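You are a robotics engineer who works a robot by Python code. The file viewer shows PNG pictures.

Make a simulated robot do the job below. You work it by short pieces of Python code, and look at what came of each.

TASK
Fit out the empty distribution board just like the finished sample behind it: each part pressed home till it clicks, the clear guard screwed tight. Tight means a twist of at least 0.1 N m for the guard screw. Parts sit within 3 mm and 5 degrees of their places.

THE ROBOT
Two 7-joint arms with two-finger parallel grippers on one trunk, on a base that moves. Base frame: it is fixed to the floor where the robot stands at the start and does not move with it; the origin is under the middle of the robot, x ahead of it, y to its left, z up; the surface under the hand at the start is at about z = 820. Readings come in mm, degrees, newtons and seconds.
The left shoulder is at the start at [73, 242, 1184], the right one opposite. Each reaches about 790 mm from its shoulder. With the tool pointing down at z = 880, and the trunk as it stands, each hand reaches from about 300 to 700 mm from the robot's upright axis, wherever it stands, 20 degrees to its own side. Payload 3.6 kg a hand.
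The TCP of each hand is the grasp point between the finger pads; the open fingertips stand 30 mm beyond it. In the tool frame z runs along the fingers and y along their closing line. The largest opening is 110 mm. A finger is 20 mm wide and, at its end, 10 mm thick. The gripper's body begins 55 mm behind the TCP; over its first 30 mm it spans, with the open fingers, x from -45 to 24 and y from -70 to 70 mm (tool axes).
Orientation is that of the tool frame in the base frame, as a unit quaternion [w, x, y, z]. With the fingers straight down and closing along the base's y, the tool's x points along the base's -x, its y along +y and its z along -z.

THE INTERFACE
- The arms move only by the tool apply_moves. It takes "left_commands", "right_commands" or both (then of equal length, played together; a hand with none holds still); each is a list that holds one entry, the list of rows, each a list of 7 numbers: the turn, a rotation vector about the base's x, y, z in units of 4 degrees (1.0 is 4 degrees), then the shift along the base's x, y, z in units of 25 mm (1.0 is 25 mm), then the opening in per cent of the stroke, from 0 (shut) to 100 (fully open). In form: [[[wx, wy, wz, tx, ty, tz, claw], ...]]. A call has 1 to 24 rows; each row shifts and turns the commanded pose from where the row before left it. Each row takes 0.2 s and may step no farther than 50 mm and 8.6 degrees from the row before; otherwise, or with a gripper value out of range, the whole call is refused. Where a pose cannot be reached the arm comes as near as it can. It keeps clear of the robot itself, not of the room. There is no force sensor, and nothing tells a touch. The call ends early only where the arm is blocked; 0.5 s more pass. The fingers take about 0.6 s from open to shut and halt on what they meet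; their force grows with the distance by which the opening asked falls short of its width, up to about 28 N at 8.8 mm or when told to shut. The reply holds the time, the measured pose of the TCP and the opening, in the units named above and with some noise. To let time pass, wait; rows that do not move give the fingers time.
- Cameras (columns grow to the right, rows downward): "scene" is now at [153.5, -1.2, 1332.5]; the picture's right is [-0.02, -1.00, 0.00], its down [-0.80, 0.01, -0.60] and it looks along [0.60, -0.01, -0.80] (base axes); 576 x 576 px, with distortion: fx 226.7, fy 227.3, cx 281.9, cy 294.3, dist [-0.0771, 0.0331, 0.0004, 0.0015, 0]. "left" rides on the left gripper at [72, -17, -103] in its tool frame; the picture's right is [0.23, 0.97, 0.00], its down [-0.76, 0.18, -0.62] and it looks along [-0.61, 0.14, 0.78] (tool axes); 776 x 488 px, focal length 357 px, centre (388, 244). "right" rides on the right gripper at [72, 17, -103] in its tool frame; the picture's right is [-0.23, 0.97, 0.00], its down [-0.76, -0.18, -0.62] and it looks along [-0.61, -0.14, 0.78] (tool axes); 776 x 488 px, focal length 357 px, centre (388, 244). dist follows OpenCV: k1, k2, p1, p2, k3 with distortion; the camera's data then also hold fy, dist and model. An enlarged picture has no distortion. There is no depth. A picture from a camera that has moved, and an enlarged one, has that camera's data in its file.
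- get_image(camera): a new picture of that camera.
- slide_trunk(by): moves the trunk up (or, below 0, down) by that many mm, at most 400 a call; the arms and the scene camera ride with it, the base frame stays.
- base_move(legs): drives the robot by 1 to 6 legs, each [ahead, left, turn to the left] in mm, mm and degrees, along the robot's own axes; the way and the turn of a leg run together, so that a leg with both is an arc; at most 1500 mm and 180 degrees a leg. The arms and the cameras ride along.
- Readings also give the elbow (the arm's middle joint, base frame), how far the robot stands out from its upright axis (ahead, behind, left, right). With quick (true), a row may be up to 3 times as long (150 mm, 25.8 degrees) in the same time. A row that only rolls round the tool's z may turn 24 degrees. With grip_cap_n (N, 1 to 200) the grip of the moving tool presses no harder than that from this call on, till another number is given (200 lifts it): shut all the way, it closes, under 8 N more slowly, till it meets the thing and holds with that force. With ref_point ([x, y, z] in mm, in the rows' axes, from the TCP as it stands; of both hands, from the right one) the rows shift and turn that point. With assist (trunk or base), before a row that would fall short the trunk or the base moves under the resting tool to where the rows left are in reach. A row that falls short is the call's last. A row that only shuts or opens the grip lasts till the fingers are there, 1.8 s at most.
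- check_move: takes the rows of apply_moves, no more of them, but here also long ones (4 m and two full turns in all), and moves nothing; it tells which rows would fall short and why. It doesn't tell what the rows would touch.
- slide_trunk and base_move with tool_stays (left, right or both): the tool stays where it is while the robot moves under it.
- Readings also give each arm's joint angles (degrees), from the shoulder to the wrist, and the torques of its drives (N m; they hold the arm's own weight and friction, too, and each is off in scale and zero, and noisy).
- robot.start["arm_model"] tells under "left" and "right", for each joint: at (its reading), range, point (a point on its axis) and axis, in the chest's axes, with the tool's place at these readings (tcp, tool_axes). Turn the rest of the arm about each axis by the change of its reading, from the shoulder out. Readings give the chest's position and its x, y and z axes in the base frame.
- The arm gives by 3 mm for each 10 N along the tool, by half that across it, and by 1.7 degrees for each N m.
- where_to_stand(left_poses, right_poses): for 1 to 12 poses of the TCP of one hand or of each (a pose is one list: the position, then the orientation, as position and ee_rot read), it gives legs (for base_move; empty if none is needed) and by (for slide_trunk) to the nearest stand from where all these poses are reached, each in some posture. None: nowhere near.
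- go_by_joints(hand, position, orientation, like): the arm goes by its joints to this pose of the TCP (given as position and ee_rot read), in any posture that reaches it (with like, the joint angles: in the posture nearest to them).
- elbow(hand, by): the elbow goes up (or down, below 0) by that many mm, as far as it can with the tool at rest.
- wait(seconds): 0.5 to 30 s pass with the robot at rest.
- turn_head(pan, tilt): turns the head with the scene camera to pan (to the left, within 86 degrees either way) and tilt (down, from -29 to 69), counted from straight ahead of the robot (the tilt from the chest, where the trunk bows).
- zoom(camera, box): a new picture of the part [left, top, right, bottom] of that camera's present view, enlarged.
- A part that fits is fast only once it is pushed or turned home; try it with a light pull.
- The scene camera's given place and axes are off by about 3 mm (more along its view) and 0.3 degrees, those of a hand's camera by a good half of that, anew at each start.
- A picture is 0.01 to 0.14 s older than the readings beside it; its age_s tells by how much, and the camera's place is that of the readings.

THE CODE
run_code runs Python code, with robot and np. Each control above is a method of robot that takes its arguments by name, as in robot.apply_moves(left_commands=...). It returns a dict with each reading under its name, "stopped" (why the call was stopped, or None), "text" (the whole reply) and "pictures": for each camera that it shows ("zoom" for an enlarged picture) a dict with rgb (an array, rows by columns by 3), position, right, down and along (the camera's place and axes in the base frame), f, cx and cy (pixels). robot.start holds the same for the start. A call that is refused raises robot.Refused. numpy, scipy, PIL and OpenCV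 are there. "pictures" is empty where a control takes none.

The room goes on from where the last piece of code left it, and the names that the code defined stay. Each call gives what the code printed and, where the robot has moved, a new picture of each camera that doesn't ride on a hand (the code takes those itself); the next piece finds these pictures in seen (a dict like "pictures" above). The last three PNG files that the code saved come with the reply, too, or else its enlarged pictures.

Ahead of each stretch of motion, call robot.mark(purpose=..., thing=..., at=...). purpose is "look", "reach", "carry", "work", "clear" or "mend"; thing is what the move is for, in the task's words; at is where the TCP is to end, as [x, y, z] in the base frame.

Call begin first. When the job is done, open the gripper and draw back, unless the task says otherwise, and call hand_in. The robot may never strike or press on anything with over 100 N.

Request:
begin()

```text
The code runs in /workdir/runs/start0.
time_s: 0.0
left_position: [463.5, 482.9, 1116.0]
left_ee_rot: [0.0, 0.0, 1.0, 0.001]
left_finger_gap: 110.1
left_joint angles: [103.9, -9.5, 74.5, 87.3, 34.5, 135.5, 50.1]
left_joint torques: [15.79, -0.26, -6.38, -0.13, -0.03, -0.04, 0.08]
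left_elbow: [384.5, 218.4, 1222.6]
right_position: [330.2, -245.5, 1134.2]
right_ee_rot: [0.0, 0.001, 1.0, 0.0]
right_finger_gap: 109.9
right_joint angles: [111.7, 61.9, -72.4, 133.1, -115.1, 135.1, -154.6]
right_joint torques: [9.68, -0.62, 5.89, -1.75, 0.01, -0.09, -0.13]
right_elbow: [237.4, -504.8, 1231.8]
trunk travel left (down, up): [-300.0, 463.0]
robot x, y, heading: [3.0, -3.2, -0.0]
stands out: [523.0, 276.0, 553.0, 570.0]
chest position: [52.5, -0.1, 1187.9]
chest axes: [[0.989, 0.0, -0.148], [0.0, 1.0, 0.0], [0.148, 0.0, 0.989]]
head pan, tilt: [-0.9, 52.8]
at 0 s; pictures: scene
```

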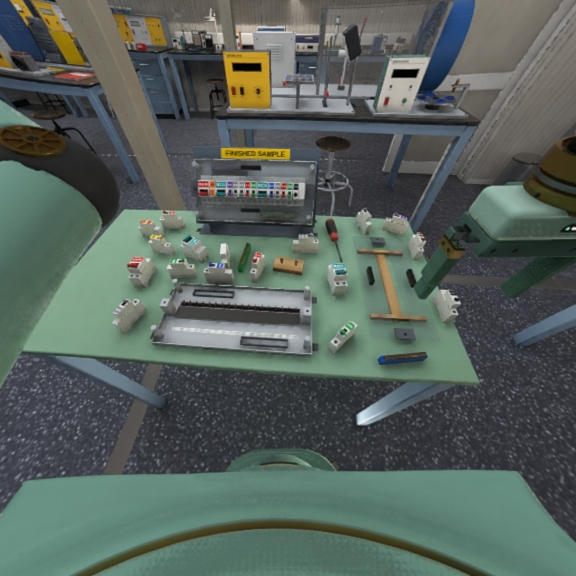

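```python
import cv2, json
from PIL import Image
print(robot.start.keys())
print(robot.start['text'] if 'text' in robot.start else '')
print(robot.start['arm_model'])
def save(p, name):
    Image.fromarray(np.asarray(p['rgb']).astype(np.uint8)).save(name)
r = robot.zoom(camera='scene', box=[185,135,325,245])
z=r['pictures']['zoom']
print({k:(v if k!='rgb' else v.shape) for k,v in z.items()})
save(z,'sample.png')
r = robot.zoom(camera='scene', box=[100,190,300,370])
save(r['pictures']['zoom'],'l.png')
r = robot.zoom(camera='scene', box=[280,190,480,390])
save(r['pictures']['zoom'],'r.png')
print({k:(v if k!='rgb' else v.shape) for k,v in robot.start['pictures']['scene'].items()})
```

```text
dict_keys(['stopped', 'text', 'time_s', 'left_position', 'left_ee_rot', 'left_finger_gap', 'left_joint angles', 'left_joint torques', 'left_elbow', 'right_position', 'right_ee_rot', 'right_finger_gap', 'right_joint angles', 'right_joint torques', 'right_elbow', 'trunk travel left (down, up)', 'robot x, y, heading', 'stands out', 'chest position', 'chest axes', 'head pan, tilt', 'pictures', 'arm_model'])
time_s: 0.0
left_position: [463.5, 482.9, 1116.0]
left_ee_rot: [0.0, 0.0, 1.0, 0.001]
left_finger_gap: 110.1
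left_joint angles: [103.9, -9.5, 74.5, 87.3, 34.5, 135.5, 50.1]
left_joint torques: [15.79, -0.26, -6.38, -0.13, -0.03, -0.04, 0.08]
left_elbow: [384.5, 218.4, 1222.6]
right_position: [330.2, -245.5, 1134.2]
right_ee_rot: [0.0, 0.001, 1.0, 0.0]
right_finger_gap: 109.9
right_joint angles: [111.7, 61.9, -72.4, 133.1, -115.1, 135.1, -154.6]
right_joint torques: [9.68, -0.62, 5.89, -1.75, 0.01, -0.09, -0.13]
right_elbow: [237.4, -504.8, 1231.8]
trunk travel left (down, up): [-300.0, 463.0]
robot x, y, heading: [3.0, -3.2, -0.0]
stands out: [523.0, 276.0, 553.0, 570.0]
chest position: [52.5, -0.1, 1187.9]
chest axes: [[0.989, 0.0, -0.148], [0.0, 1.0, 0.0], [0.148, 0.0, 0.989]]
head pan, tilt: [-0.9, 52.8]
{'left': {'at': [103.91, -9.55, 74.51, 87.32, 34.54, 135.47, 50.07], 'range': [[-66.0, 170.0], [-23.0, 147.0], [-147.0, 147.0], [2.0, 144.0], [-164.0, 164.0], [-164.0, 164.0], [-172.0, 172.0]], 'point': [[19.3, 173.7, 0.2], [19.3, 241.7, 0.2], [108.9, 226.2, 22.4], [320.6, 217.7, 83.0], [360.8, 298.4, 117.9], [387.4, 482.8, 178.3], [395.5, 482.8, 124.0]], 'axis': [[0.0, -1.0, 0.0], [-0.2409, 0.0, 0.9705], [-0.9571, 0.1658, -0.2376], [-0.2751, -0.2633, 0.9246], [-0.1354, -0.9415, -0.3085], [-0.7313, -0.5556, 0.3956], [-0.1486, -0.0006, 0.9889]], 'slides': [False, False, False, False, False, False, False], 'tcp': [415.6, 482.9, -9.5], 'tool_axes': [[-0.9889, 0.0006, -0.1486], [0.0005, 1.0, 0.0007], [0.1486, 0.0006, -0.9889]]}, 'right': {'at': [111.68, 61.87, -72.44, 133.1, -115.14, 135.12, -154.56], 'range': [[-66.0, 170.0], [-23.0, 147.0], [-147.0, 147.0], [2.0, 144.0], [-164.0, 164.0], [-164.0, 164.0], [-172.0, 172.0]], 'point': [[19.3, -173.6, 0.2], [19.3, -241.7, 0.2], [60.3, -324.2, 16.5], [175.5, -503.7, 71.9], [215.7, -427.8, 116.2], [252.8, -245.5, 177.4], [260.9, -245.5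, 123.0]], 'axis': [[0.0, -1.0, 0.0], [0.3699, 0.0, -0.9291], [0.438, -0.8819, 0.1744], [-0.5999, -0.1422, 0.7873], [0.1897, 0.9307, 0.3126], [-0.2938, 0.7819, -0.5498], [0.1481, 0.0, -0.989]], 'slides': [False, False, False, False, False, False, False], 'tcp': [280.9, -245.5, -10.5], 'tool_axes': [[-0.989, 0.0, -0.1481], [0.0, 1.0, 0.0], [0.1481, 0.0, -0.989]]}}
{'position': array([ 1.5350e+02, -1.2000e+00,  1.3325e+03]), 'right': array([-0.0154, -0.9999,  0.    ]), 'down': array([-0.7963,  0.0123, -0.6048]), 'along': array([ 0.6047, -0.0093, -0.7964]), 'f': 896.6, 'cx': 400.4, 'cy': 713.2, 'age_s': 0.018, 'rgb': (576, 576, 3)}
{'position': array([ 1.5350e+02, -1.2000e+00,  1.3325e+03]), 'right': array([-0.0154, -0.9999,  0.    ]), 'down': array([-0.7963,  0.0123, -0.6048]), 'along': array([ 0.6047, -0.0093, -0.7964]), 'f': 226.7, 'cx': 281.9, 'cy': 294.3, 'fy': 227.3, 'dist': array([-0.0771,  0.0331,  0.0004,  0.0015,  0.    ]), 'model': 'radial', 'age_s': 0.018, 'rgb': (576, 576, 3)}
at 0 s; pictures: sample.png, l.png, r.png
```

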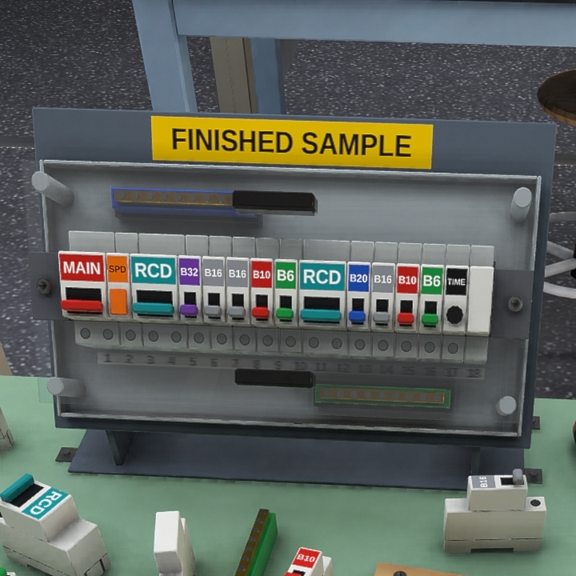

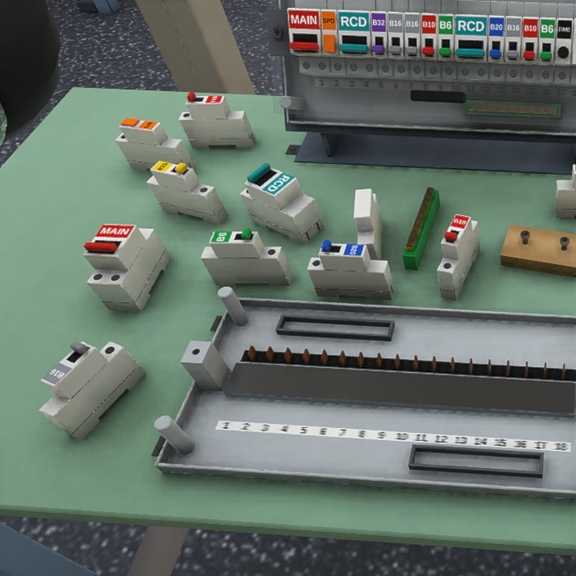

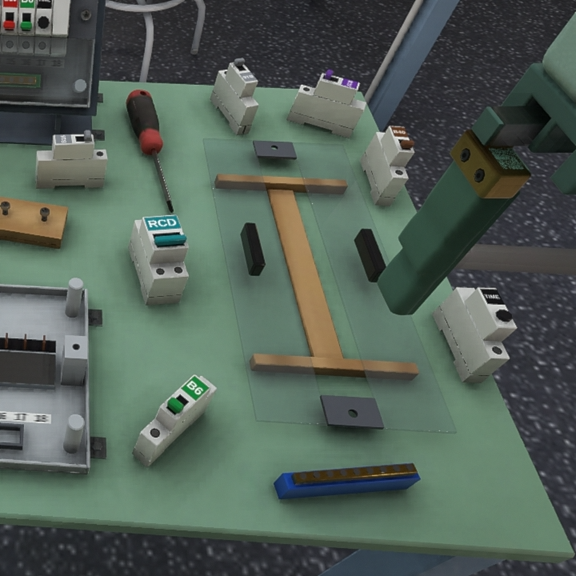

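```python
def zm(box, name=None, cam='scene'):
    r = robot.zoom(camera=cam, box=[int(b) for b in box])
    z=r['pictures']['zoom']
    if name: save(z,name)
    return z
Z={}
Z['s1']=zm([185,150,265,230],'s1.png')
Z['s2']=zm([245,150,325,230],'s2.png')
Z['b']=zm([145,230,325,410],'b.png')
```

```text
at 0 s; pictures: s1.png, s2.png, b.png
```

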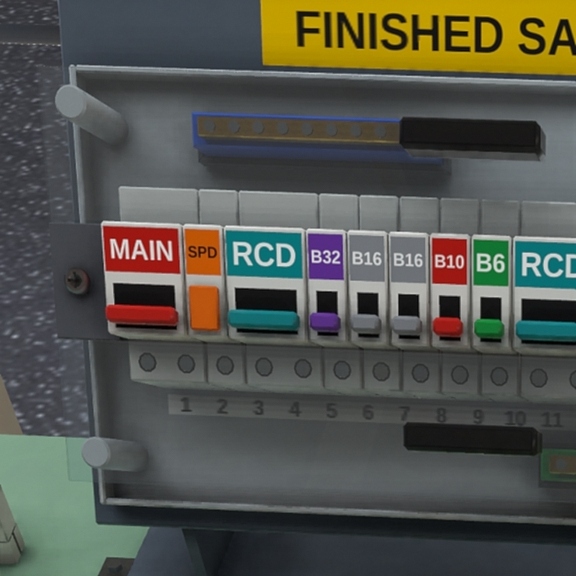

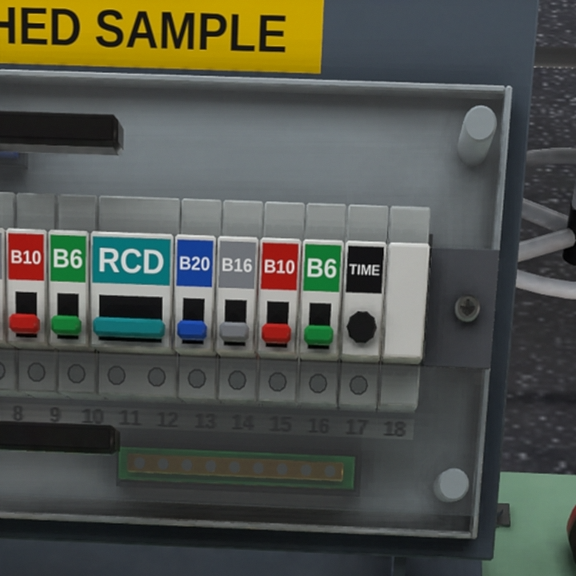

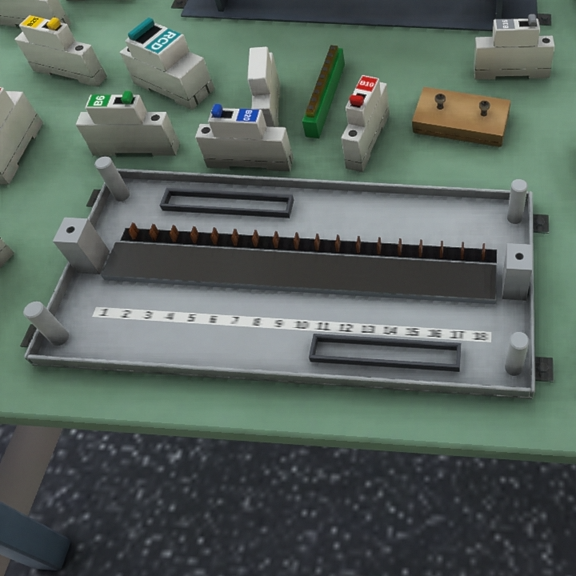

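```python
Z['b1']=zm([145,272,235,362],'b1.png')
Z['b2']=zm([235,272,325,362],'b2.png')
Z['p1']=zm([120,200,210,290],'p1.png')
```

```text
at 0 s; pictures: b1.png, b2.png, p1.png
```

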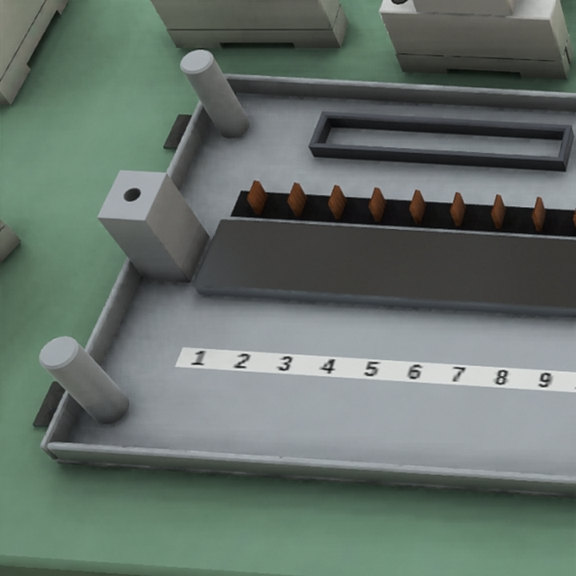

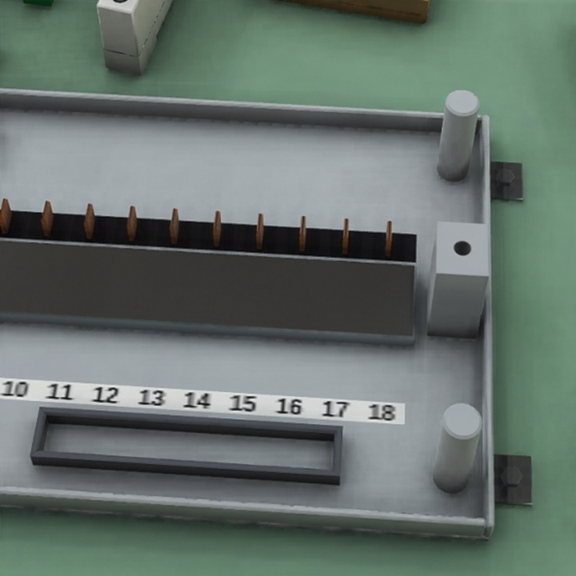

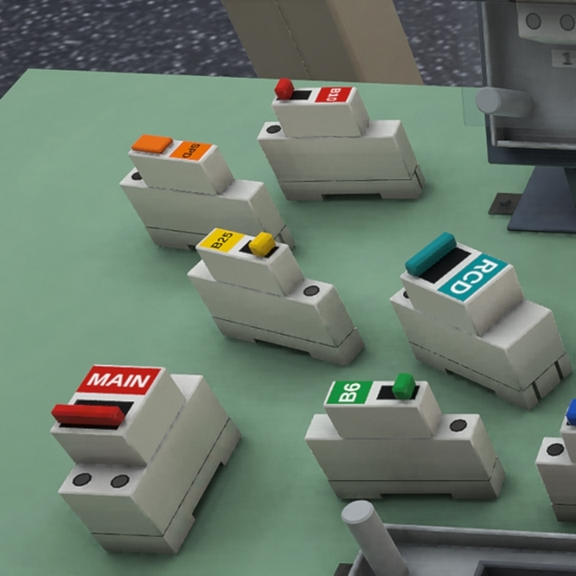

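```python
Z['p2']=zm([195,215,285,305],'p2.png')
Z['p3']=zm([268,212,358,302],'p3.png')
Z['p4']=zm([345,195,435,285],'p4.png')
```

```text
at 0 s; pictures: p2.png, p3.png, p4.png
```

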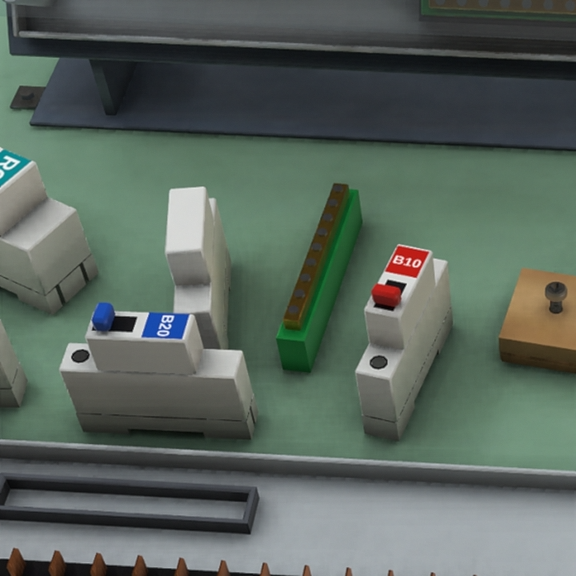

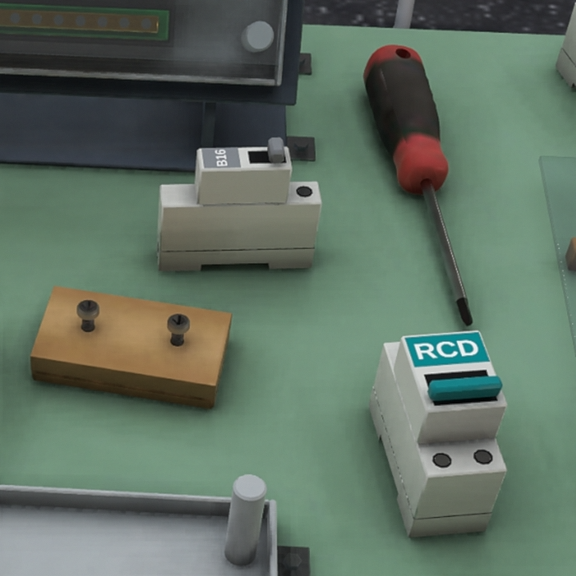

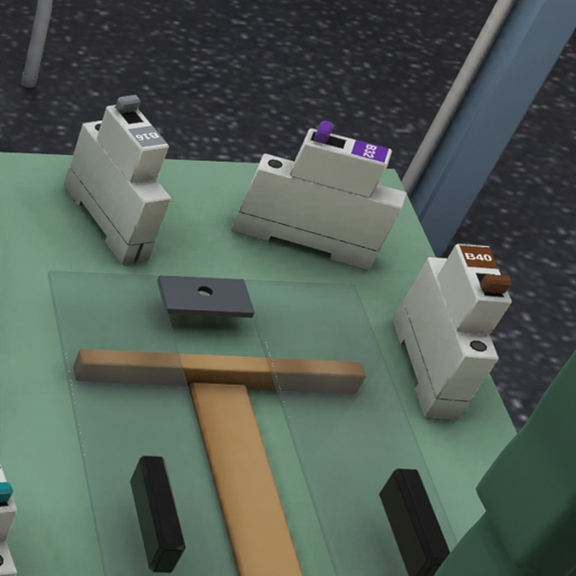

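```python
Z['p5']=zm([380,275,470,365],'p5.png')
Z['p6']=zm([320,290,410,380],'p6.png')
Z['p7']=zm([95,250,185,340],'p7.png')
```

```text
at 0 s; pictures: p5.png, p6.png, p7.png
```

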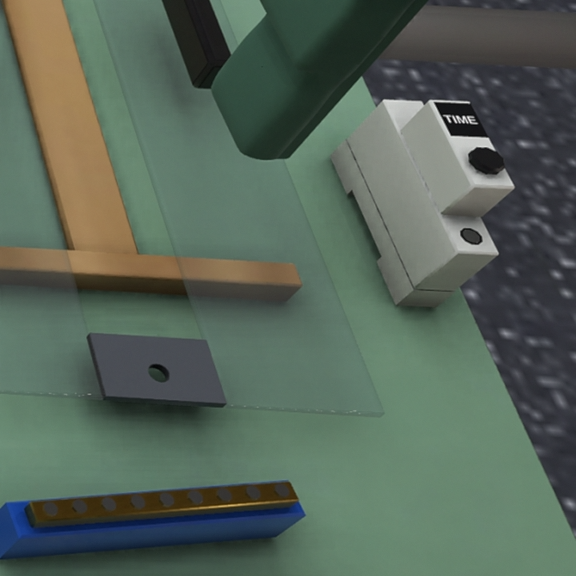

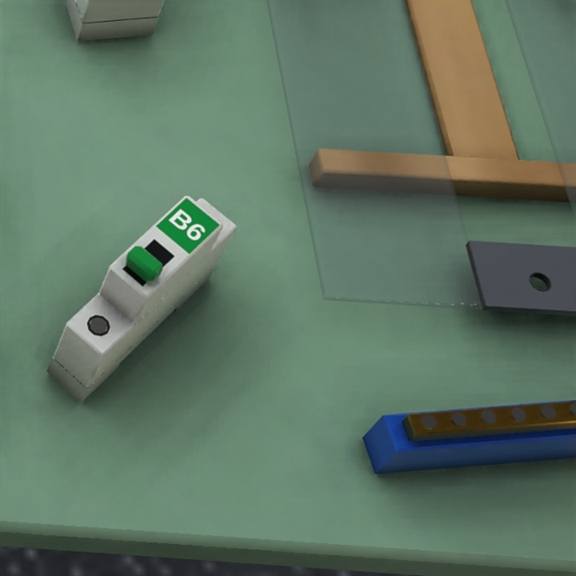

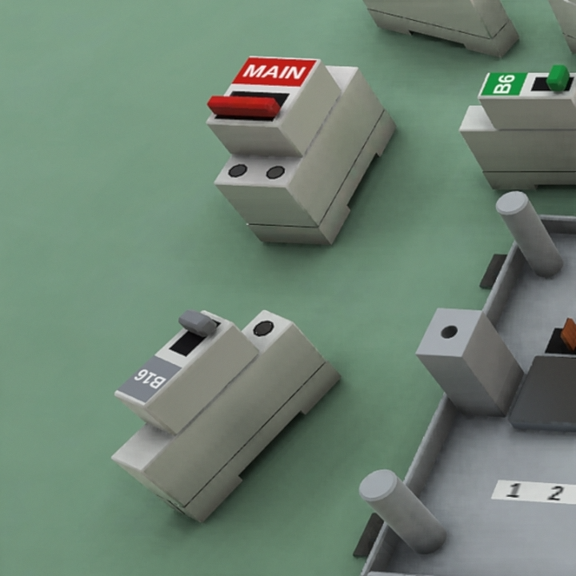

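```python
def img(cam,name=None):
    r=robot.get_image(camera=cam)
    p=r['pictures'][cam]
    if name: save(p,name)
    return p
S0=img('scene')
L0=img('left','L0.png'); R0=img('right','R0.png')
for p in (L0,R0): print({k:(v if k!='rgb' else v.shape) for k,v in p.items()})
print(robot.get_image(camera='scene').keys())
```

```text
{'position': array([ 391. ,  464.9, 1218.2]), 'right': array([-2.272e-01,  9.739e-01, -6.000e-04]), 'down': array([0.7611, 0.178 , 0.6237]), 'along': array([ 0.6075,  0.1412, -0.7817]), 'f': 357.0, 'cx': 388.0, 'cy': 244.0, 'age_s': 0.018, 'rgb': (488, 776, 3)}
{'position': array([ 259.7, -228.3, 1237.2]), 'right': array([ 2.276e-01,  9.737e-01, -3.000e-04]), 'down': array([ 0.7622, -0.178 ,  0.6224]), 'along': array([ 0.606 , -0.1419, -0.7827]), 'f': 357.0, 'cx': 388.0, 'cy': 244.0, 'age_s': 0.021, 'rgb': (488, 776, 3)}
dict_keys(['stopped', 'text', 'taken', 'pictures'])
at 0 s; pictures: L0.png, R0.png
```

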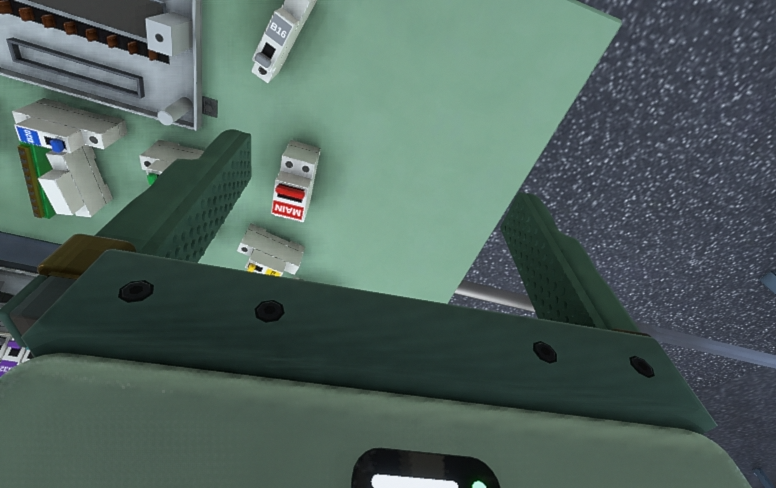

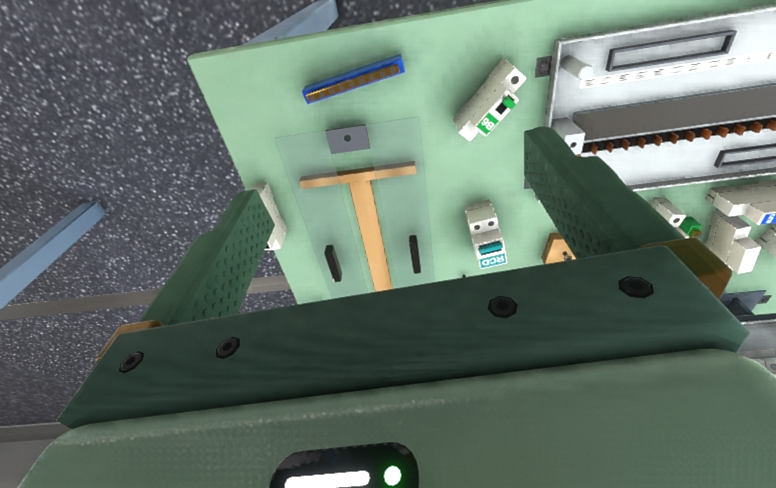

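```python
from scipy.spatial.transform import Rotation as Rot
from scipy.optimize import least_squares
np.set_printoptions(precision=2,suppress=True,linewidth=160)
def Rc(p):
    M=np.array([p['right'],p['down'],p['along']],float)
    U,_,Vt=np.linalg.svd(M); return U@Vt
def ray(p,uv):
    if 'dist' in p and np.any(p['dist']):
        K=np.array([[p['f'],0,p['cx']],[0,p.get('fy',p['f']),p['cy']],[0,0,1]])
        x,y=cv2.undistortPoints(np.array([[uv]],float),K,np.array(p['dist']))[0,0]
    else:
        x=(uv[0]-p['cx'])/p['f']; y=(uv[1]-p['cy'])/p['f']
    d=Rc(p).T@np.array([x,y,1.]); return np.array(p['position'],float),d/np.linalg.norm(d)
def onz(p,uv,z):
    o,d=ray(p,uv); return o+d*(z-o[2])/d[2]
def proj(p,X):
    X=np.asarray(X,float); c=(X-np.array(p['position']))@Rc(p).T
    x=c[...,0]/c[...,2]; y=c[...,1]/c[...,2]
    if 'dist' in p and np.any(p['dist']):
        k1,k2,p1,p2,k3=p['dist']; r2=x*x+y*y; k=1+k1*r2+k2*r2*r2+k3*r2**3
        x,y=x*k+2*p1*x*y+p2*(r2+2*x*x), y*k+p1*(r2+2*y*y)+2*p2*x*y
    return np.stack([p['f']*x+p['cx'],p.get('fy',p['f'])*y+p['cy']],-1)
def tri(*obs):
    A=np.zeros((3,3));b=np.zeros(3);rs=[]
    for p,uv in obs:
        o,d=ray(p,uv);M=np.eye(3)-np.outer(d,d);A+=M;b+=M@o;rs.append((o,M))
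    X=np.linalg.solve(A,b)
    return X,np.array([np.linalg.norm(M@(X-o)) for o,M in rs])
Z['R1']=zm([520,10,700,190],'R1.png','right')
Z['R2']=zm([280,40,480,240],'R2.png','right')
Z['L1']=zm([120,0,340,220],'L1.png','left')
print({k:(v if k!='rgb' else v.shape) for k,v in Z['R1'].items()})
```

```text
{'position': array([ 259.7, -228.3, 1237.2]), 'right': array([ 0.23,  0.97, -0.  ]), 'down': array([ 0.76, -0.18,  0.62]), 'along': array([ 0.61, -0.14, -0.78]), 'f': 967.7, 'cx': -213.9, 'cy': 634.4, 'age_s': 0.021, 'rgb': (488, 776, 3)}
at 0 s; pictures: R1.png, R2.png, L1.png
```

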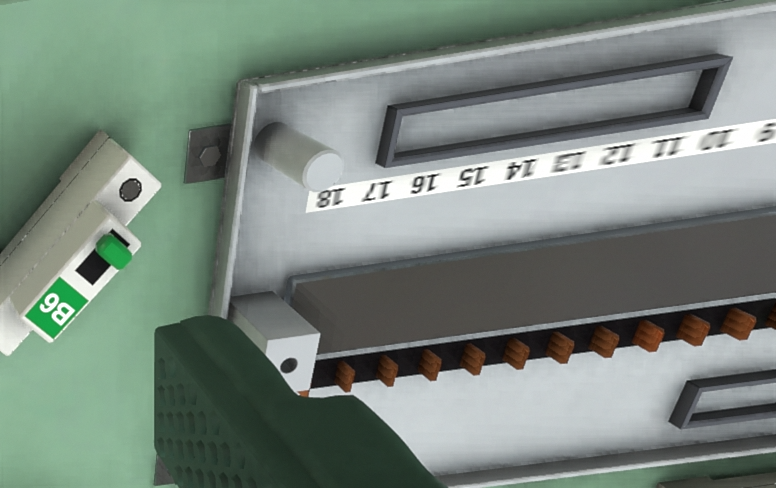

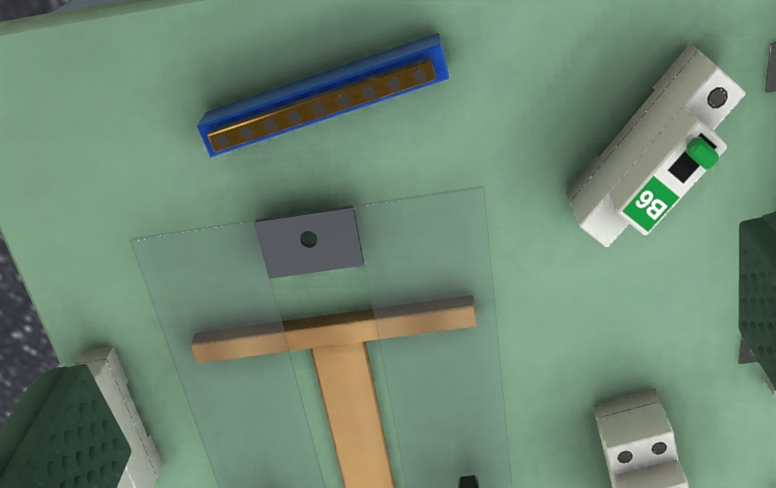

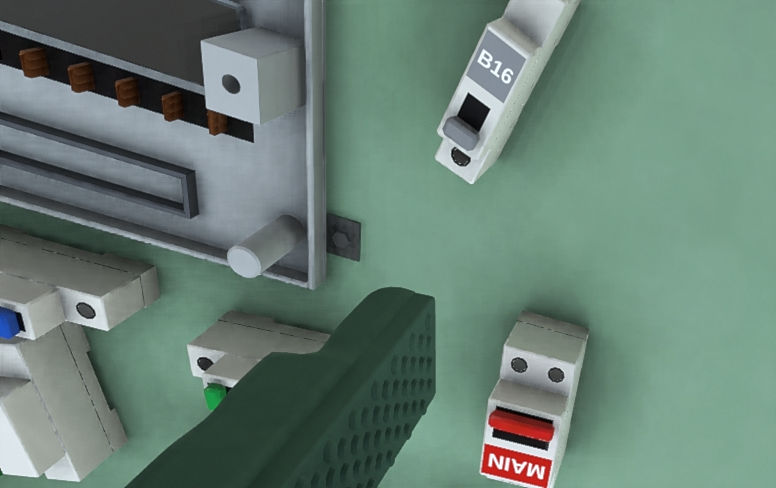

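```python
T={
'holeR':((Z['b2'],(462,247.5)),(Z['R1'],(289,365.5))),
'postRN':((Z['b2'],(461,421)),(Z['R1'],(323,171))),
'lugRN':((Z['b2'],(512,476)),(Z['R1'],(209,156))),
'B6r screw':((Z['p6'],(98,325)),(Z['R1'],(130,189.5))),
'n18':((Z['b2'],(382,412)),(Z['R1'],(331,198))),
'guardhole':((Z['p5'],(158,373)),(Z['R2'],(308.5,239))),
'RCD s1':((Z['p3'],(441.5,460)),(Z['R2'],(625,457))),
'RCD s2':((Z['p3'],(482.5,457)),(Z['R2'],(625,457))),
'RCD s1b':((Z['p3'],(441.5,460)),(Z['R2'],(659,448))),
'holeL':((Z['b1'],(132,194)),(Z['L1'],(231,84))),
'postLF':((Z['b1'],(197,62)),(Z['L1'],(244,261))),
'MAIN s1':((Z['p7'],(237,171)),(Z['L1'],(556,375))),
'MAIN s2':((Z['p7'],(275.5,172.5)),(Z['L1'],(519,365))),
'B20 s':((Z['p2'],(80,356)),(Z['L1'],(86,311))),
'B16 s':((Z['p7'],(263,328)),(Z['L1'],(461,157))),
'guardcorner':((Z['p5'],(383,414)),(Z['R2'],(132,239))),
'guardcorner2':((Z['p6'],(324,298)),(Z['R2'],(484,187))),
}
for k,v in T.items(): print(k,*tri(*v))
```

```text
holeR [457.38 -68.13 865.95] [1.24 1.24]
postRN [385.19 -61.81 863.8 ] [1.36 1.36]
lugRN [385.02 -85.52 816.65] [1.42 1.42]
B6r screw [ 377.98 -127.1   857.14] [1.33 1.33]
n18 [412.2  -36.97 817.8 ] [1.42 1.42]
guardhole [ 407.04 -312.9   829.3 ] [1.72 1.72]
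RCD s1 [ 580.04 -172.28  820.75] [1.05 1.05]
RCD s2 [ 550.   -177.51  859.11] [1.38 1.38]
RCD s1b [ 548.42 -159.5   859.06] [1.21 1.21]
holeL [483.45 289.63 874.51] [2.06 2.06]
postLF [554.29 283.56 873.53] [1.74 1.74]
MAIN s1 [580.35 419.42 868.81] [1.97 1.97]
MAIN s2 [579.44 401.61 868.37] [1.88 1.88]
B20 s [598.33 205.68 866.47] [1.99 1.99]
B16 s [491.51 373.31 867.71] [2.3 2.3]
guardcorner [ 387.26 -395.88  830.13] [1.88 1.88]
guardcorner2 [ 401.93 -225.87  828.59] [1.7 1.7]
at 0 s; pictures: none, as the robot has not moved
```

```python
from PIL import ImageDraw
def ortho(p,c,z,w,h,res=5.0,yaw=0.0):
    # picture up = board-x (yaw), left = +y ; returns image and pix->world
    a=np.radians(yaw); ex=np.array([np.cos(a),np.sin(a),0]); ey=np.array([-np.sin(a),np.cos(a),0])
    W,H=int(w*res),int(h*res)
    uu,vv=np.meshgrid(np.arange(W),np.arange(H))
    f=lambda u,v: np.array([c[0],c[1],z])+np.multiply.outer(-(v-H/2)/res,ex)+np.multiply.outer(-(u-W/2)/res,ey)
    uv=proj(p,f(uu,vv)).astype(np.float32)
    im=cv2.remap(np.asarray(p['rgb']).astype(np.uint8),uv[...,0],uv[...,1],cv2.INTER_CUBIC)
    return im,f
def zoom_at(cam,X,half,base=None,name=None):
    base=base or img(cam)
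    uv=proj(base,X); H,W=base['rgb'].shape[:2]
    hw=half*W/H
    l=min(max(uv[0]-hw,0),W-2*hw); t=min(max(uv[1]-half,0),H-2*half)
    return zm([round(l),round(t),round(l+2*hw),round(t+2*half)],name,cam)
# rough places from the scene camera: terminal screw (z 863) and label centre (z~885)
P={'B10far':('p1',(273,129),(334,94)),'SPD':('p1',(137,176),(193,150)),'B25':('p1',(311,290),(221,239)),
'MAIN':('p7',(256,172),(273,71)),'B6l':('p1',(458,425),(349,391)),'RCDl':('p1',(406,296),(473,277)),
'B20':('p2',(80,356),(167,325)),'B10c':('p2',(378,362),(407,261)),'B16l':('p7',(263,328),(149,379)),
'B16c':('p3',(304,191),(221,157)),'RCDr':('p3',(462,458.5),(446,349)),'B6r':('p6',(98,325),(187,225)),
'B16r':('p4',(98,127),(146,136)),'B32':('p4',(274,163),(370,151)),'B40':('p4',(478,346),(479,257)),'TIME':('p5',(470,236),(460,119))}
for k,(n,a,b) in P.items():
    A=onz(Z[n],a,863);B=onz(Z[n],b,885); d=B-A
    print(k,A,B,'len',round(np.hypot(d[0],d[1]),1),'yaw',round(np.degrees(np.arctan2(d[1],d[0])),1))
print('B6r label',tri((Z['p6'],(187,225)),(Z['R1'],(55,307))))
print('MAIN label',tri((Z['p7'],(273,71)),(Z['L1'],(515,467))))
print('B16 label',tri((Z['p7'],(149,379)),(Z['L1'],(495,66))))
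im,f=ortho(Z['b'],(470,110),820,420,240,2.5,-4); Image.fromarray(im).save('o.png')
```

```text
B10far [861.04 422.09 863.  ] [861.91 377.77 885.  ] len 44.3 yaw -88.9
SPD [816.47 485.35 863.  ] [808.7  440.38 885.  ] len 45.6 yaw -99.8
B25 [716.07 356.95 863.  ] [730.73 398.81 885.  ] len 44.3 yaw 70.7
MAIN [582.41 415.25 863.  ] [626.91 412.81 885.  ] len 44.6 yaw -3.1
B6l [616.   256.88 863.  ] [617.33 301.05 885.  ] len 44.2 yaw 88.3
RCDl [710.52 305.77 863.  ] [698.45 261.17 885.  ] len 46.2 yaw -105.1
B20 [598.95 207.12 863.  ] [596.11 162.69 885.  ] len 44.5 yaw -93.7
B10c [593.18  72.3  863.  ] [635.1   59.43 885.  ] len 43.8 yaw -17.1
B16l [492.33 377.26 863.  ] [452.21 395.13 885.  ] len 43.9 yaw 156.0
B16c [ 719.97 -117.98  863.  ] [719.43 -74.63 885.  ] len 43.4 yaw 90.7
RCDr [ 544.28 -166.95  863.  ] [ 587.84 -162.97  885.  ] len 43.7 yaw 5.2
B6r [ 373.82 -125.76  863.  ] [ 402.28 -158.58  885.  ] len 43.4 yaw -49.1
B16r [ 878.37 -298.69  863.  ] [ 835.23 -309.72  885.  ] len 44.5 yaw -165.7
B32 [ 840.82 -392.12  863.  ] [ 819.   -430.57  885.  ] len 44.2 yaw -119.6
B40 [ 682.74 -447.84  863.  ] [ 725.63 -454.34  885.  ] len 43.4 yaw -8.6
TIME [ 448.03 -441.63  863.  ] [ 491.49 -445.04  885.  ] len 43.6 yaw -4.5
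B6r label (array([ 406.81, -160.55,  879.11]), array([1.13, 1.13]))
MAIN label (array([622.19, 407.08, 891.78]), array([1.76, 1.76]))
B16 label (array([451.51, 390.58, 889.73]), array([2.32, 2.32]))
at 0 s; pictures: o.png
```

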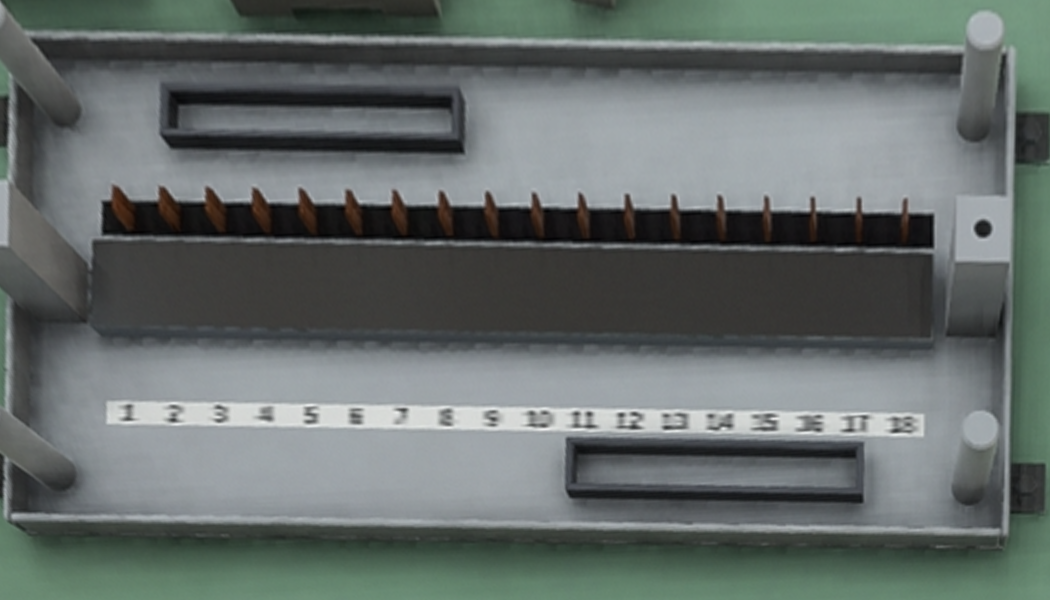

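```python
R_DOWN=np.array([[-1,0,0],[0,1,0],[0,0,-1.]])
def Rz(a): return Rot.from_euler('z',a,degrees=True).as_matrix()
def Rtool(yaw): return Rz(yaw)@R_DOWN
def quat(R):
    q=Rot.from_matrix(R).as_quat(); return [float(q[3]),float(q[0]),float(q[1]),float(q[2])]
def q2R(q): return Rot.from_quat([q[1],q[2],q[3],q[0]]).as_matrix()
def pose(p,yaw): return [float(v) for v in p]+quat(Rtool(yaw))
M0={}
for k,(n,a,b) in P.items():
    A=onz(Z[n],a,863);B=onz(Z[n],b,885); d=B-A; d[2]=0; d/=np.linalg.norm(d)
    M0[k]=(A+d*32, np.degrees(np.arctan2(d[1],d[0])))
    print(k,M0[k])
def gp(k,z=895): 
    c,y=M0[k]; return pose([c[0],c[1],z],y+90)
Lp=[gp(k) for k in ['B10far','SPD','MAIN','B16l','RCDl','B10c']]+[gp('B10far',980),pose([480,260,900],85),pose([458,-45,900],85)]
Rp=[gp(k) for k in ['B16r','B32','TIME','B6r','RCDr','B16c']]+[gp('B16r',980),pose([475,170,900],85),pose([458,-45,900],85),pose([345,-300,860],0)]
for a,b in ((Lp,Rp),(Lp[:7],Rp[:7]),(Lp[2:6]+Lp[7:],Rp[2:6]+Rp[7:])):
    try:
        r=robot.where_to_stand(left_poses=a,right_poses=b); print(r['text'])
    except Exception as e: print('ERR',e)
for h,ps in (('left_poses',Lp),('right_poses',Rp)):
    for p_ in ps:
        r=robot.where_to_stand(**{h:[p_]}); print(h,np.array(p_[:3]),r['text'].replace('\n',' '))
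```

```text
B10far (array([861.67, 390.1 , 863.  ]), np.float64(-88.87958533491407))
SPD (array([811.02, 453.82, 863.  ]), np.float64(-99.80390662090817))
B25 (array([726.65, 387.16, 863.  ]), np.float64(70.70707765819093))
MAIN (array([614.36, 413.5 , 863.  ]), np.float64(-3.134577477034237))
B6l (array([616.97, 288.87, 863.  ]), np.float64(88.27280022690753))
RCDl (array([702.16, 274.88, 863.  ]), np.float64(-105.14685063262522))
B20 (array([596.91, 175.18, 863.  ]), np.float64(-93.65700605237103))
B10c (array([623.77,  62.91, 863.  ]), np.float64(-17.064141231153958))
B16l (array([463.1 , 390.28, 863.  ]), np.float64(155.99306651334018))
B16c (array([719.57, -85.99, 863.  ]), np.float64(90.71641564099673))
RCDr (array([ 576.14, -164.04,  863.  ]), np.float64(5.219814153152051))
B6r (array([ 394.79, -149.94,  863.  ]), np.float64(-49.06090727530769))
B16r (array([ 847.36, -306.62,  863.  ]), np.float64(-165.6571220722775))
B32 (array([ 825.02, -419.96,  863.  ]), np.float64(-119.57240408889898))
B40 (array([ 714.38, -452.63,  863.  ]), np.float64(-8.617047129756362))
TIME (array([ 479.93, -444.13,  863.  ]), np.float64(-4.47625174873754))
legs: None
by: None
legs: None
by: None
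legs: [[0.0, 75.0, 0.0]]
by: -300.0
left_poses [861.67 390.1  895.  ] legs: [[225.0, 75.0, 0.0], [0.0, 0.0, -30.0]] by: 0.0
left_poses [811.02 453.82 895.  ] legs: [[225.0, 150.0, 0.0], [0.0, 0.0, -15.0]] by: 0.0
left_poses [614.36 413.5  895.  ] legs: [[75.0, 0.0, 0.0]] by: -100.0
left_poses [463.1  390.28 895.  ] legs: [] by: 0.0
left_poses [702.16 274.88 895.  ] legs: [[225.0, 0.0, 0.0]] by: 0.0
left_poses [623.77  62.91 895.  ] legs: [[75.0, 0.0, 0.0]] by: -100.0
left_poses [861.67 390.1  980.  ] legs: [[225.0, 75.0, 0.0], [0.0, 0.0, -30.0]] by: 0.0
left_poses [480. 260. 900.] legs: [] by: 0.0
left_poses [458. -45. 900.] legs: [] by: -100.0
right_poses [ 847.36 -306.62  895.  ] legs: [[225.0, 0.0, 0.0], [0.0, 0.0, 30.0]] by: 0.0
right_poses [ 825.02 -419.96  895.  ] legs: [[225.0, -75.0, 0.0], [0.0, 0.0, 30.0]] by: 0.0
right_poses [ 479.93 -444.13  895.  ] legs: [] by: 0.0
right_poses [ 394.79 -149.94  895.  ] legs: [] by: 0.0
right_poses [ 576.14 -164.04  895.  ] legs: [] by: -100.0
right_poses [719.57 -85.99 895.  ] legs: [[225.0, 0.0, 0.0]] by: 0.0
right_poses [ 847.36 -306.62  980.  ] legs: [[225.0, -75.0, 0.0], [0.0, 0.0, 15.0]] by: 0.0
right_poses [475. 170. 900.] legs: [[75.0, 75.0, 0.0]] by: 0.0
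right_poses [458. -45. 900.] legs: [] by: 0.0
right_poses [ 345. -300.  860.] legs: [] by: 0.0
at 0 s; pictures: scene
```

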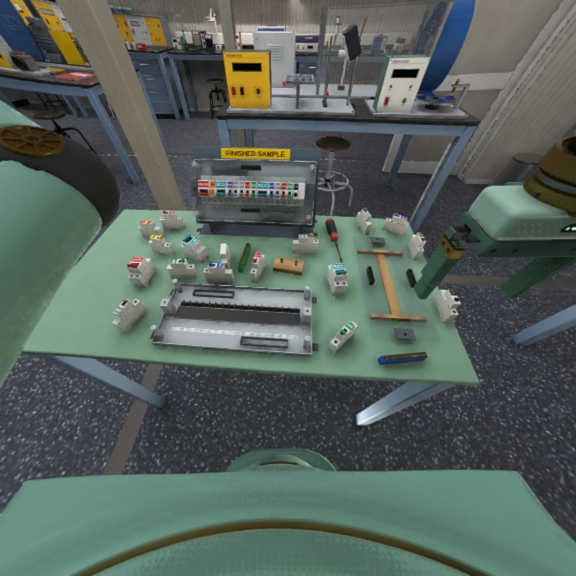

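```python
def wts(L=None,R=None):
    kw={}
    if L: kw['left_poses']=L
    if R: kw['right_poses']=R
    r=robot.where_to_stand(**kw); return r['text'].replace('\n',' ')
bl=lambda y,z=900,yaw=85: pose([470+(y-110)*0.087*1,y,z],yaw)
print('L far+board',wts(L=[gp('B10far'),gp('SPD'),bl(230),bl(120)]))
print('L far',wts(L=[gp('B10far'),gp('SPD')]))
print('R far+board',wts(R=[gp('B16r'),gp('B32'),bl(170),bl(30)]))
print('both far',wts(L=[gp('B10far'),gp('SPD')],R=[gp('B16r'),gp('B32')]))
print('SPD B32',wts(L=[gp('SPD'),gp('SPD',960)],R=[gp('B32'),gp('B32',960)]))
print('B10 B16',wts(L=[gp('B10far'),gp('B10far',960)],R=[gp('B16r'),gp('B16r',960)]))
print('board both',wts(L=[bl(260),bl(-45),bl(260,990),bl(-45,990)],R=[bl(170),bl(-30),bl(170,990),bl(-30,990)]))
print('mid',wts(L=[bl(260),bl(-45),bl(260,990),bl(-45,990),gp('RCDl'),gp('MAIN'),gp('B10c'),gp('B16l')],R=[bl(170),bl(-30),bl(170,990),bl(-30,990),gp('B16c'),gp('TIME'),gp('B6r')]))
print(onz(S0,(280,448),250),onz(S0,(280,448),450),onz(S0,(280,368),820),onz(S0,(280,467),1150))
for uv in [(22,351),(478,381),(122,209),(408,219)]: print(onz(S0,uv,820))
Z['base']=zm([190,400,370,576],'base.png')
Z['legs']=zm([20,330,470,576],'legs.png')
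```

```text
L far+board legs: [[225.0, 300.0, 0.0], [0.0, 0.0, -30.0]] by: 0.0
L far legs: [[225.0, 75.0, 0.0], [0.0, 0.0, -30.0]] by: 0.0
R far+board legs: [[150.0, -150.0, 0.0], [0.0, 0.0, 60.0]] by: 0.0
both far legs: [[1050.0, 0.0, 0.0]] by: -100.0
SPD B32 legs: [[1050.0, 0.0, 0.0]] by: -100.0
B10 B16 legs: [[1050.0, 0.0, 0.0]] by: -100.0
board both legs: [[75.0, 75.0, 0.0]] by: 0.0
mid legs: [[150.0, 75.0, 0.0]] by: 100.0
[198.34   6.47 250.  ] [190.06   5.05 450.  ] [331.23   0.51 820.  ] [ 150.41    0.23 1150.  ]
[376.96 641.25 820.  ]
[ 289.25 -448.35  820.  ]
[1002.78  659.56  820.  ]
[ 905.85 -507.93  820.  ]
at 0 s; pictures: scene, base.png, legs.png
```

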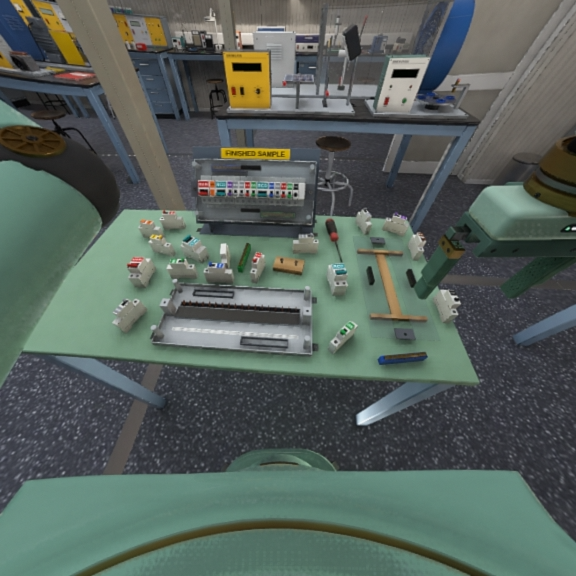

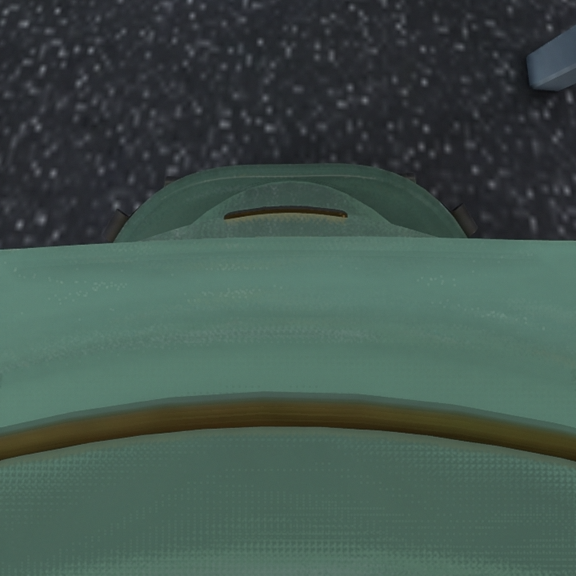

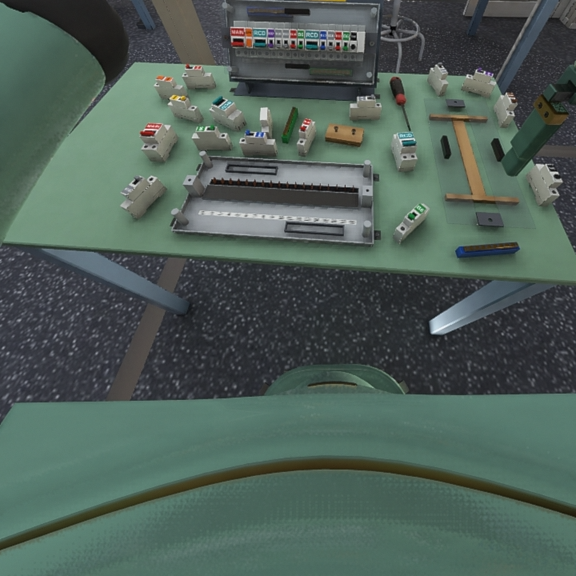

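```python
AM=robot.start['arm_model']
def fk_chest(h,q):
    m=AM[h]; R=np.eye(3); t=np.zeros(3); pts=[]
    for i in range(7):
        a=np.array(m['axis'][i]); a=a/np.linalg.norm(a); p=np.array(m['point'][i])
        pts.append(R@p+t)
        Ri=Rot.from_rotvec(a*np.radians(q[i]-m['at'][i])).as_matrix()
        t=t+R@(p-Ri@p); R=R@Ri
    return R@np.array(m['tcp'])+t, R@np.array(m['tool_axes']).T, np.array(pts)
def chest_of(r): return np.array(r['chest position']), np.array(r['chest axes']).T
CH0=chest_of(robot.start)
def fk(h,q,ch):
    p,R,pts=fk_chest(h,q); return ch[1]@p+ch[0], ch[1]@R, pts@ch[1].T+ch[0]
for h in ('left','right'):
    p,R,pts=fk(h,robot.start[h+'_joint angles'],CH0); print(p,robot.start[h+'_position']); print(pts); print(np.linalg.norm(pts[3]-pts[1]),np.linalg.norm(pts[5]-pts[3]))
def ik(h,p,R,ch,q0,w=0.02,marg=3):
    rg=np.array(AM[h]['range']); lo=rg[:,0]+marg; hi=rg[:,1]-marg
    q0=np.clip(q0,lo+1e-3,hi-1e-3)
    def res(q):
        a,B,_=fk(h,q,ch)
        return np.r_[a-p,300*Rot.from_matrix(B@R.T).as_rotvec(),w*(q-q0)]
    s=least_squares(res,q0,bounds=(lo,hi),max_nfev=60)
    return s.x,np.linalg.norm(s.fun[:6])
def rows_to(p0,R0,p1,R1,claw):
    return list(np.degrees(Rot.from_matrix(R1@R0.T).as_rotvec())/4)+list((np.array(p1)-p0)/25)+[claw]
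st=robot.start
def chk(h,pts,r=None):
    r=r or st
    p=np.array(r[h+'_position']);R=q2R(r[h+'_ee_rot']);rows=[]
    for p1,R1 in pts:
        rows.append([float(v) for v in rows_to(p,R,p1,R1,100)]);p=np.array(p1,float);R=R1
    return robot.check_move(**{h+'_commands':[rows]})
print(chk('left',[([600,400,900],Rtool(0))]))
print(chk('left',[([650,390,895],Rtool(0))])['text'])
print(chk('left',[([480,260,900],Rtool(85))])['text'])
print(chk('right',[([480,0,900],Rtool(85))])['text'])
print(chk('right',[([480,0,900],Rtool(-95))])['text'])
```

```text
[ 461.91  483.09 1116.97] [463.5, 482.9, 1116.0]
[[  71.62  173.6  1185.24]
 [  71.62  241.6  1185.24]
 [ 163.53  226.18 1193.92]
 [ 381.88  217.87 1222.49]
 [ 426.77  298.59 1251.06]
 [ 461.93  483.   1306.87]
 [ 461.87  483.   1251.97]]
313.3942737151011 289.52146111075155
[ 328.73 -245.63 1136.19] [330.2, -245.5, 1134.2]
[[  71.62 -173.7  1185.24]
 [  71.62 -241.8  1185.24]
 [ 114.53 -324.32 1195.3 ]
 [ 236.55 -503.89 1233.08]
 [ 282.86 -428.03 1271.02]
 [ 328.64 -245.77 1326.18]
 [ 328.63 -245.73 1271.18]]
313.34336782118976 289.4360190319864
{'stopped': None, 'text': 'every row is in reach', 'every row is in reach': '', 'pictures': {}}
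every row is in reach
left hand would fall short: row 1 (row 1: joint 2, 7 at its end (1 is at the shoulder); short by 69.0 mm and 19.0 degrees; another posture of the arm reaches the last pose; with assist the robot looks for a place from which the rows are in reach)
right hand would fall short: row 1 (row 1: joint 7 at its end (1 is at the shoulder); short by 152.0 mm and 35.0 degrees; another posture of the arm reaches the last pose; with assist the robot looks for a place from which the rows are in reach)
every row is in reach
at 0 s; pictures: scene
```

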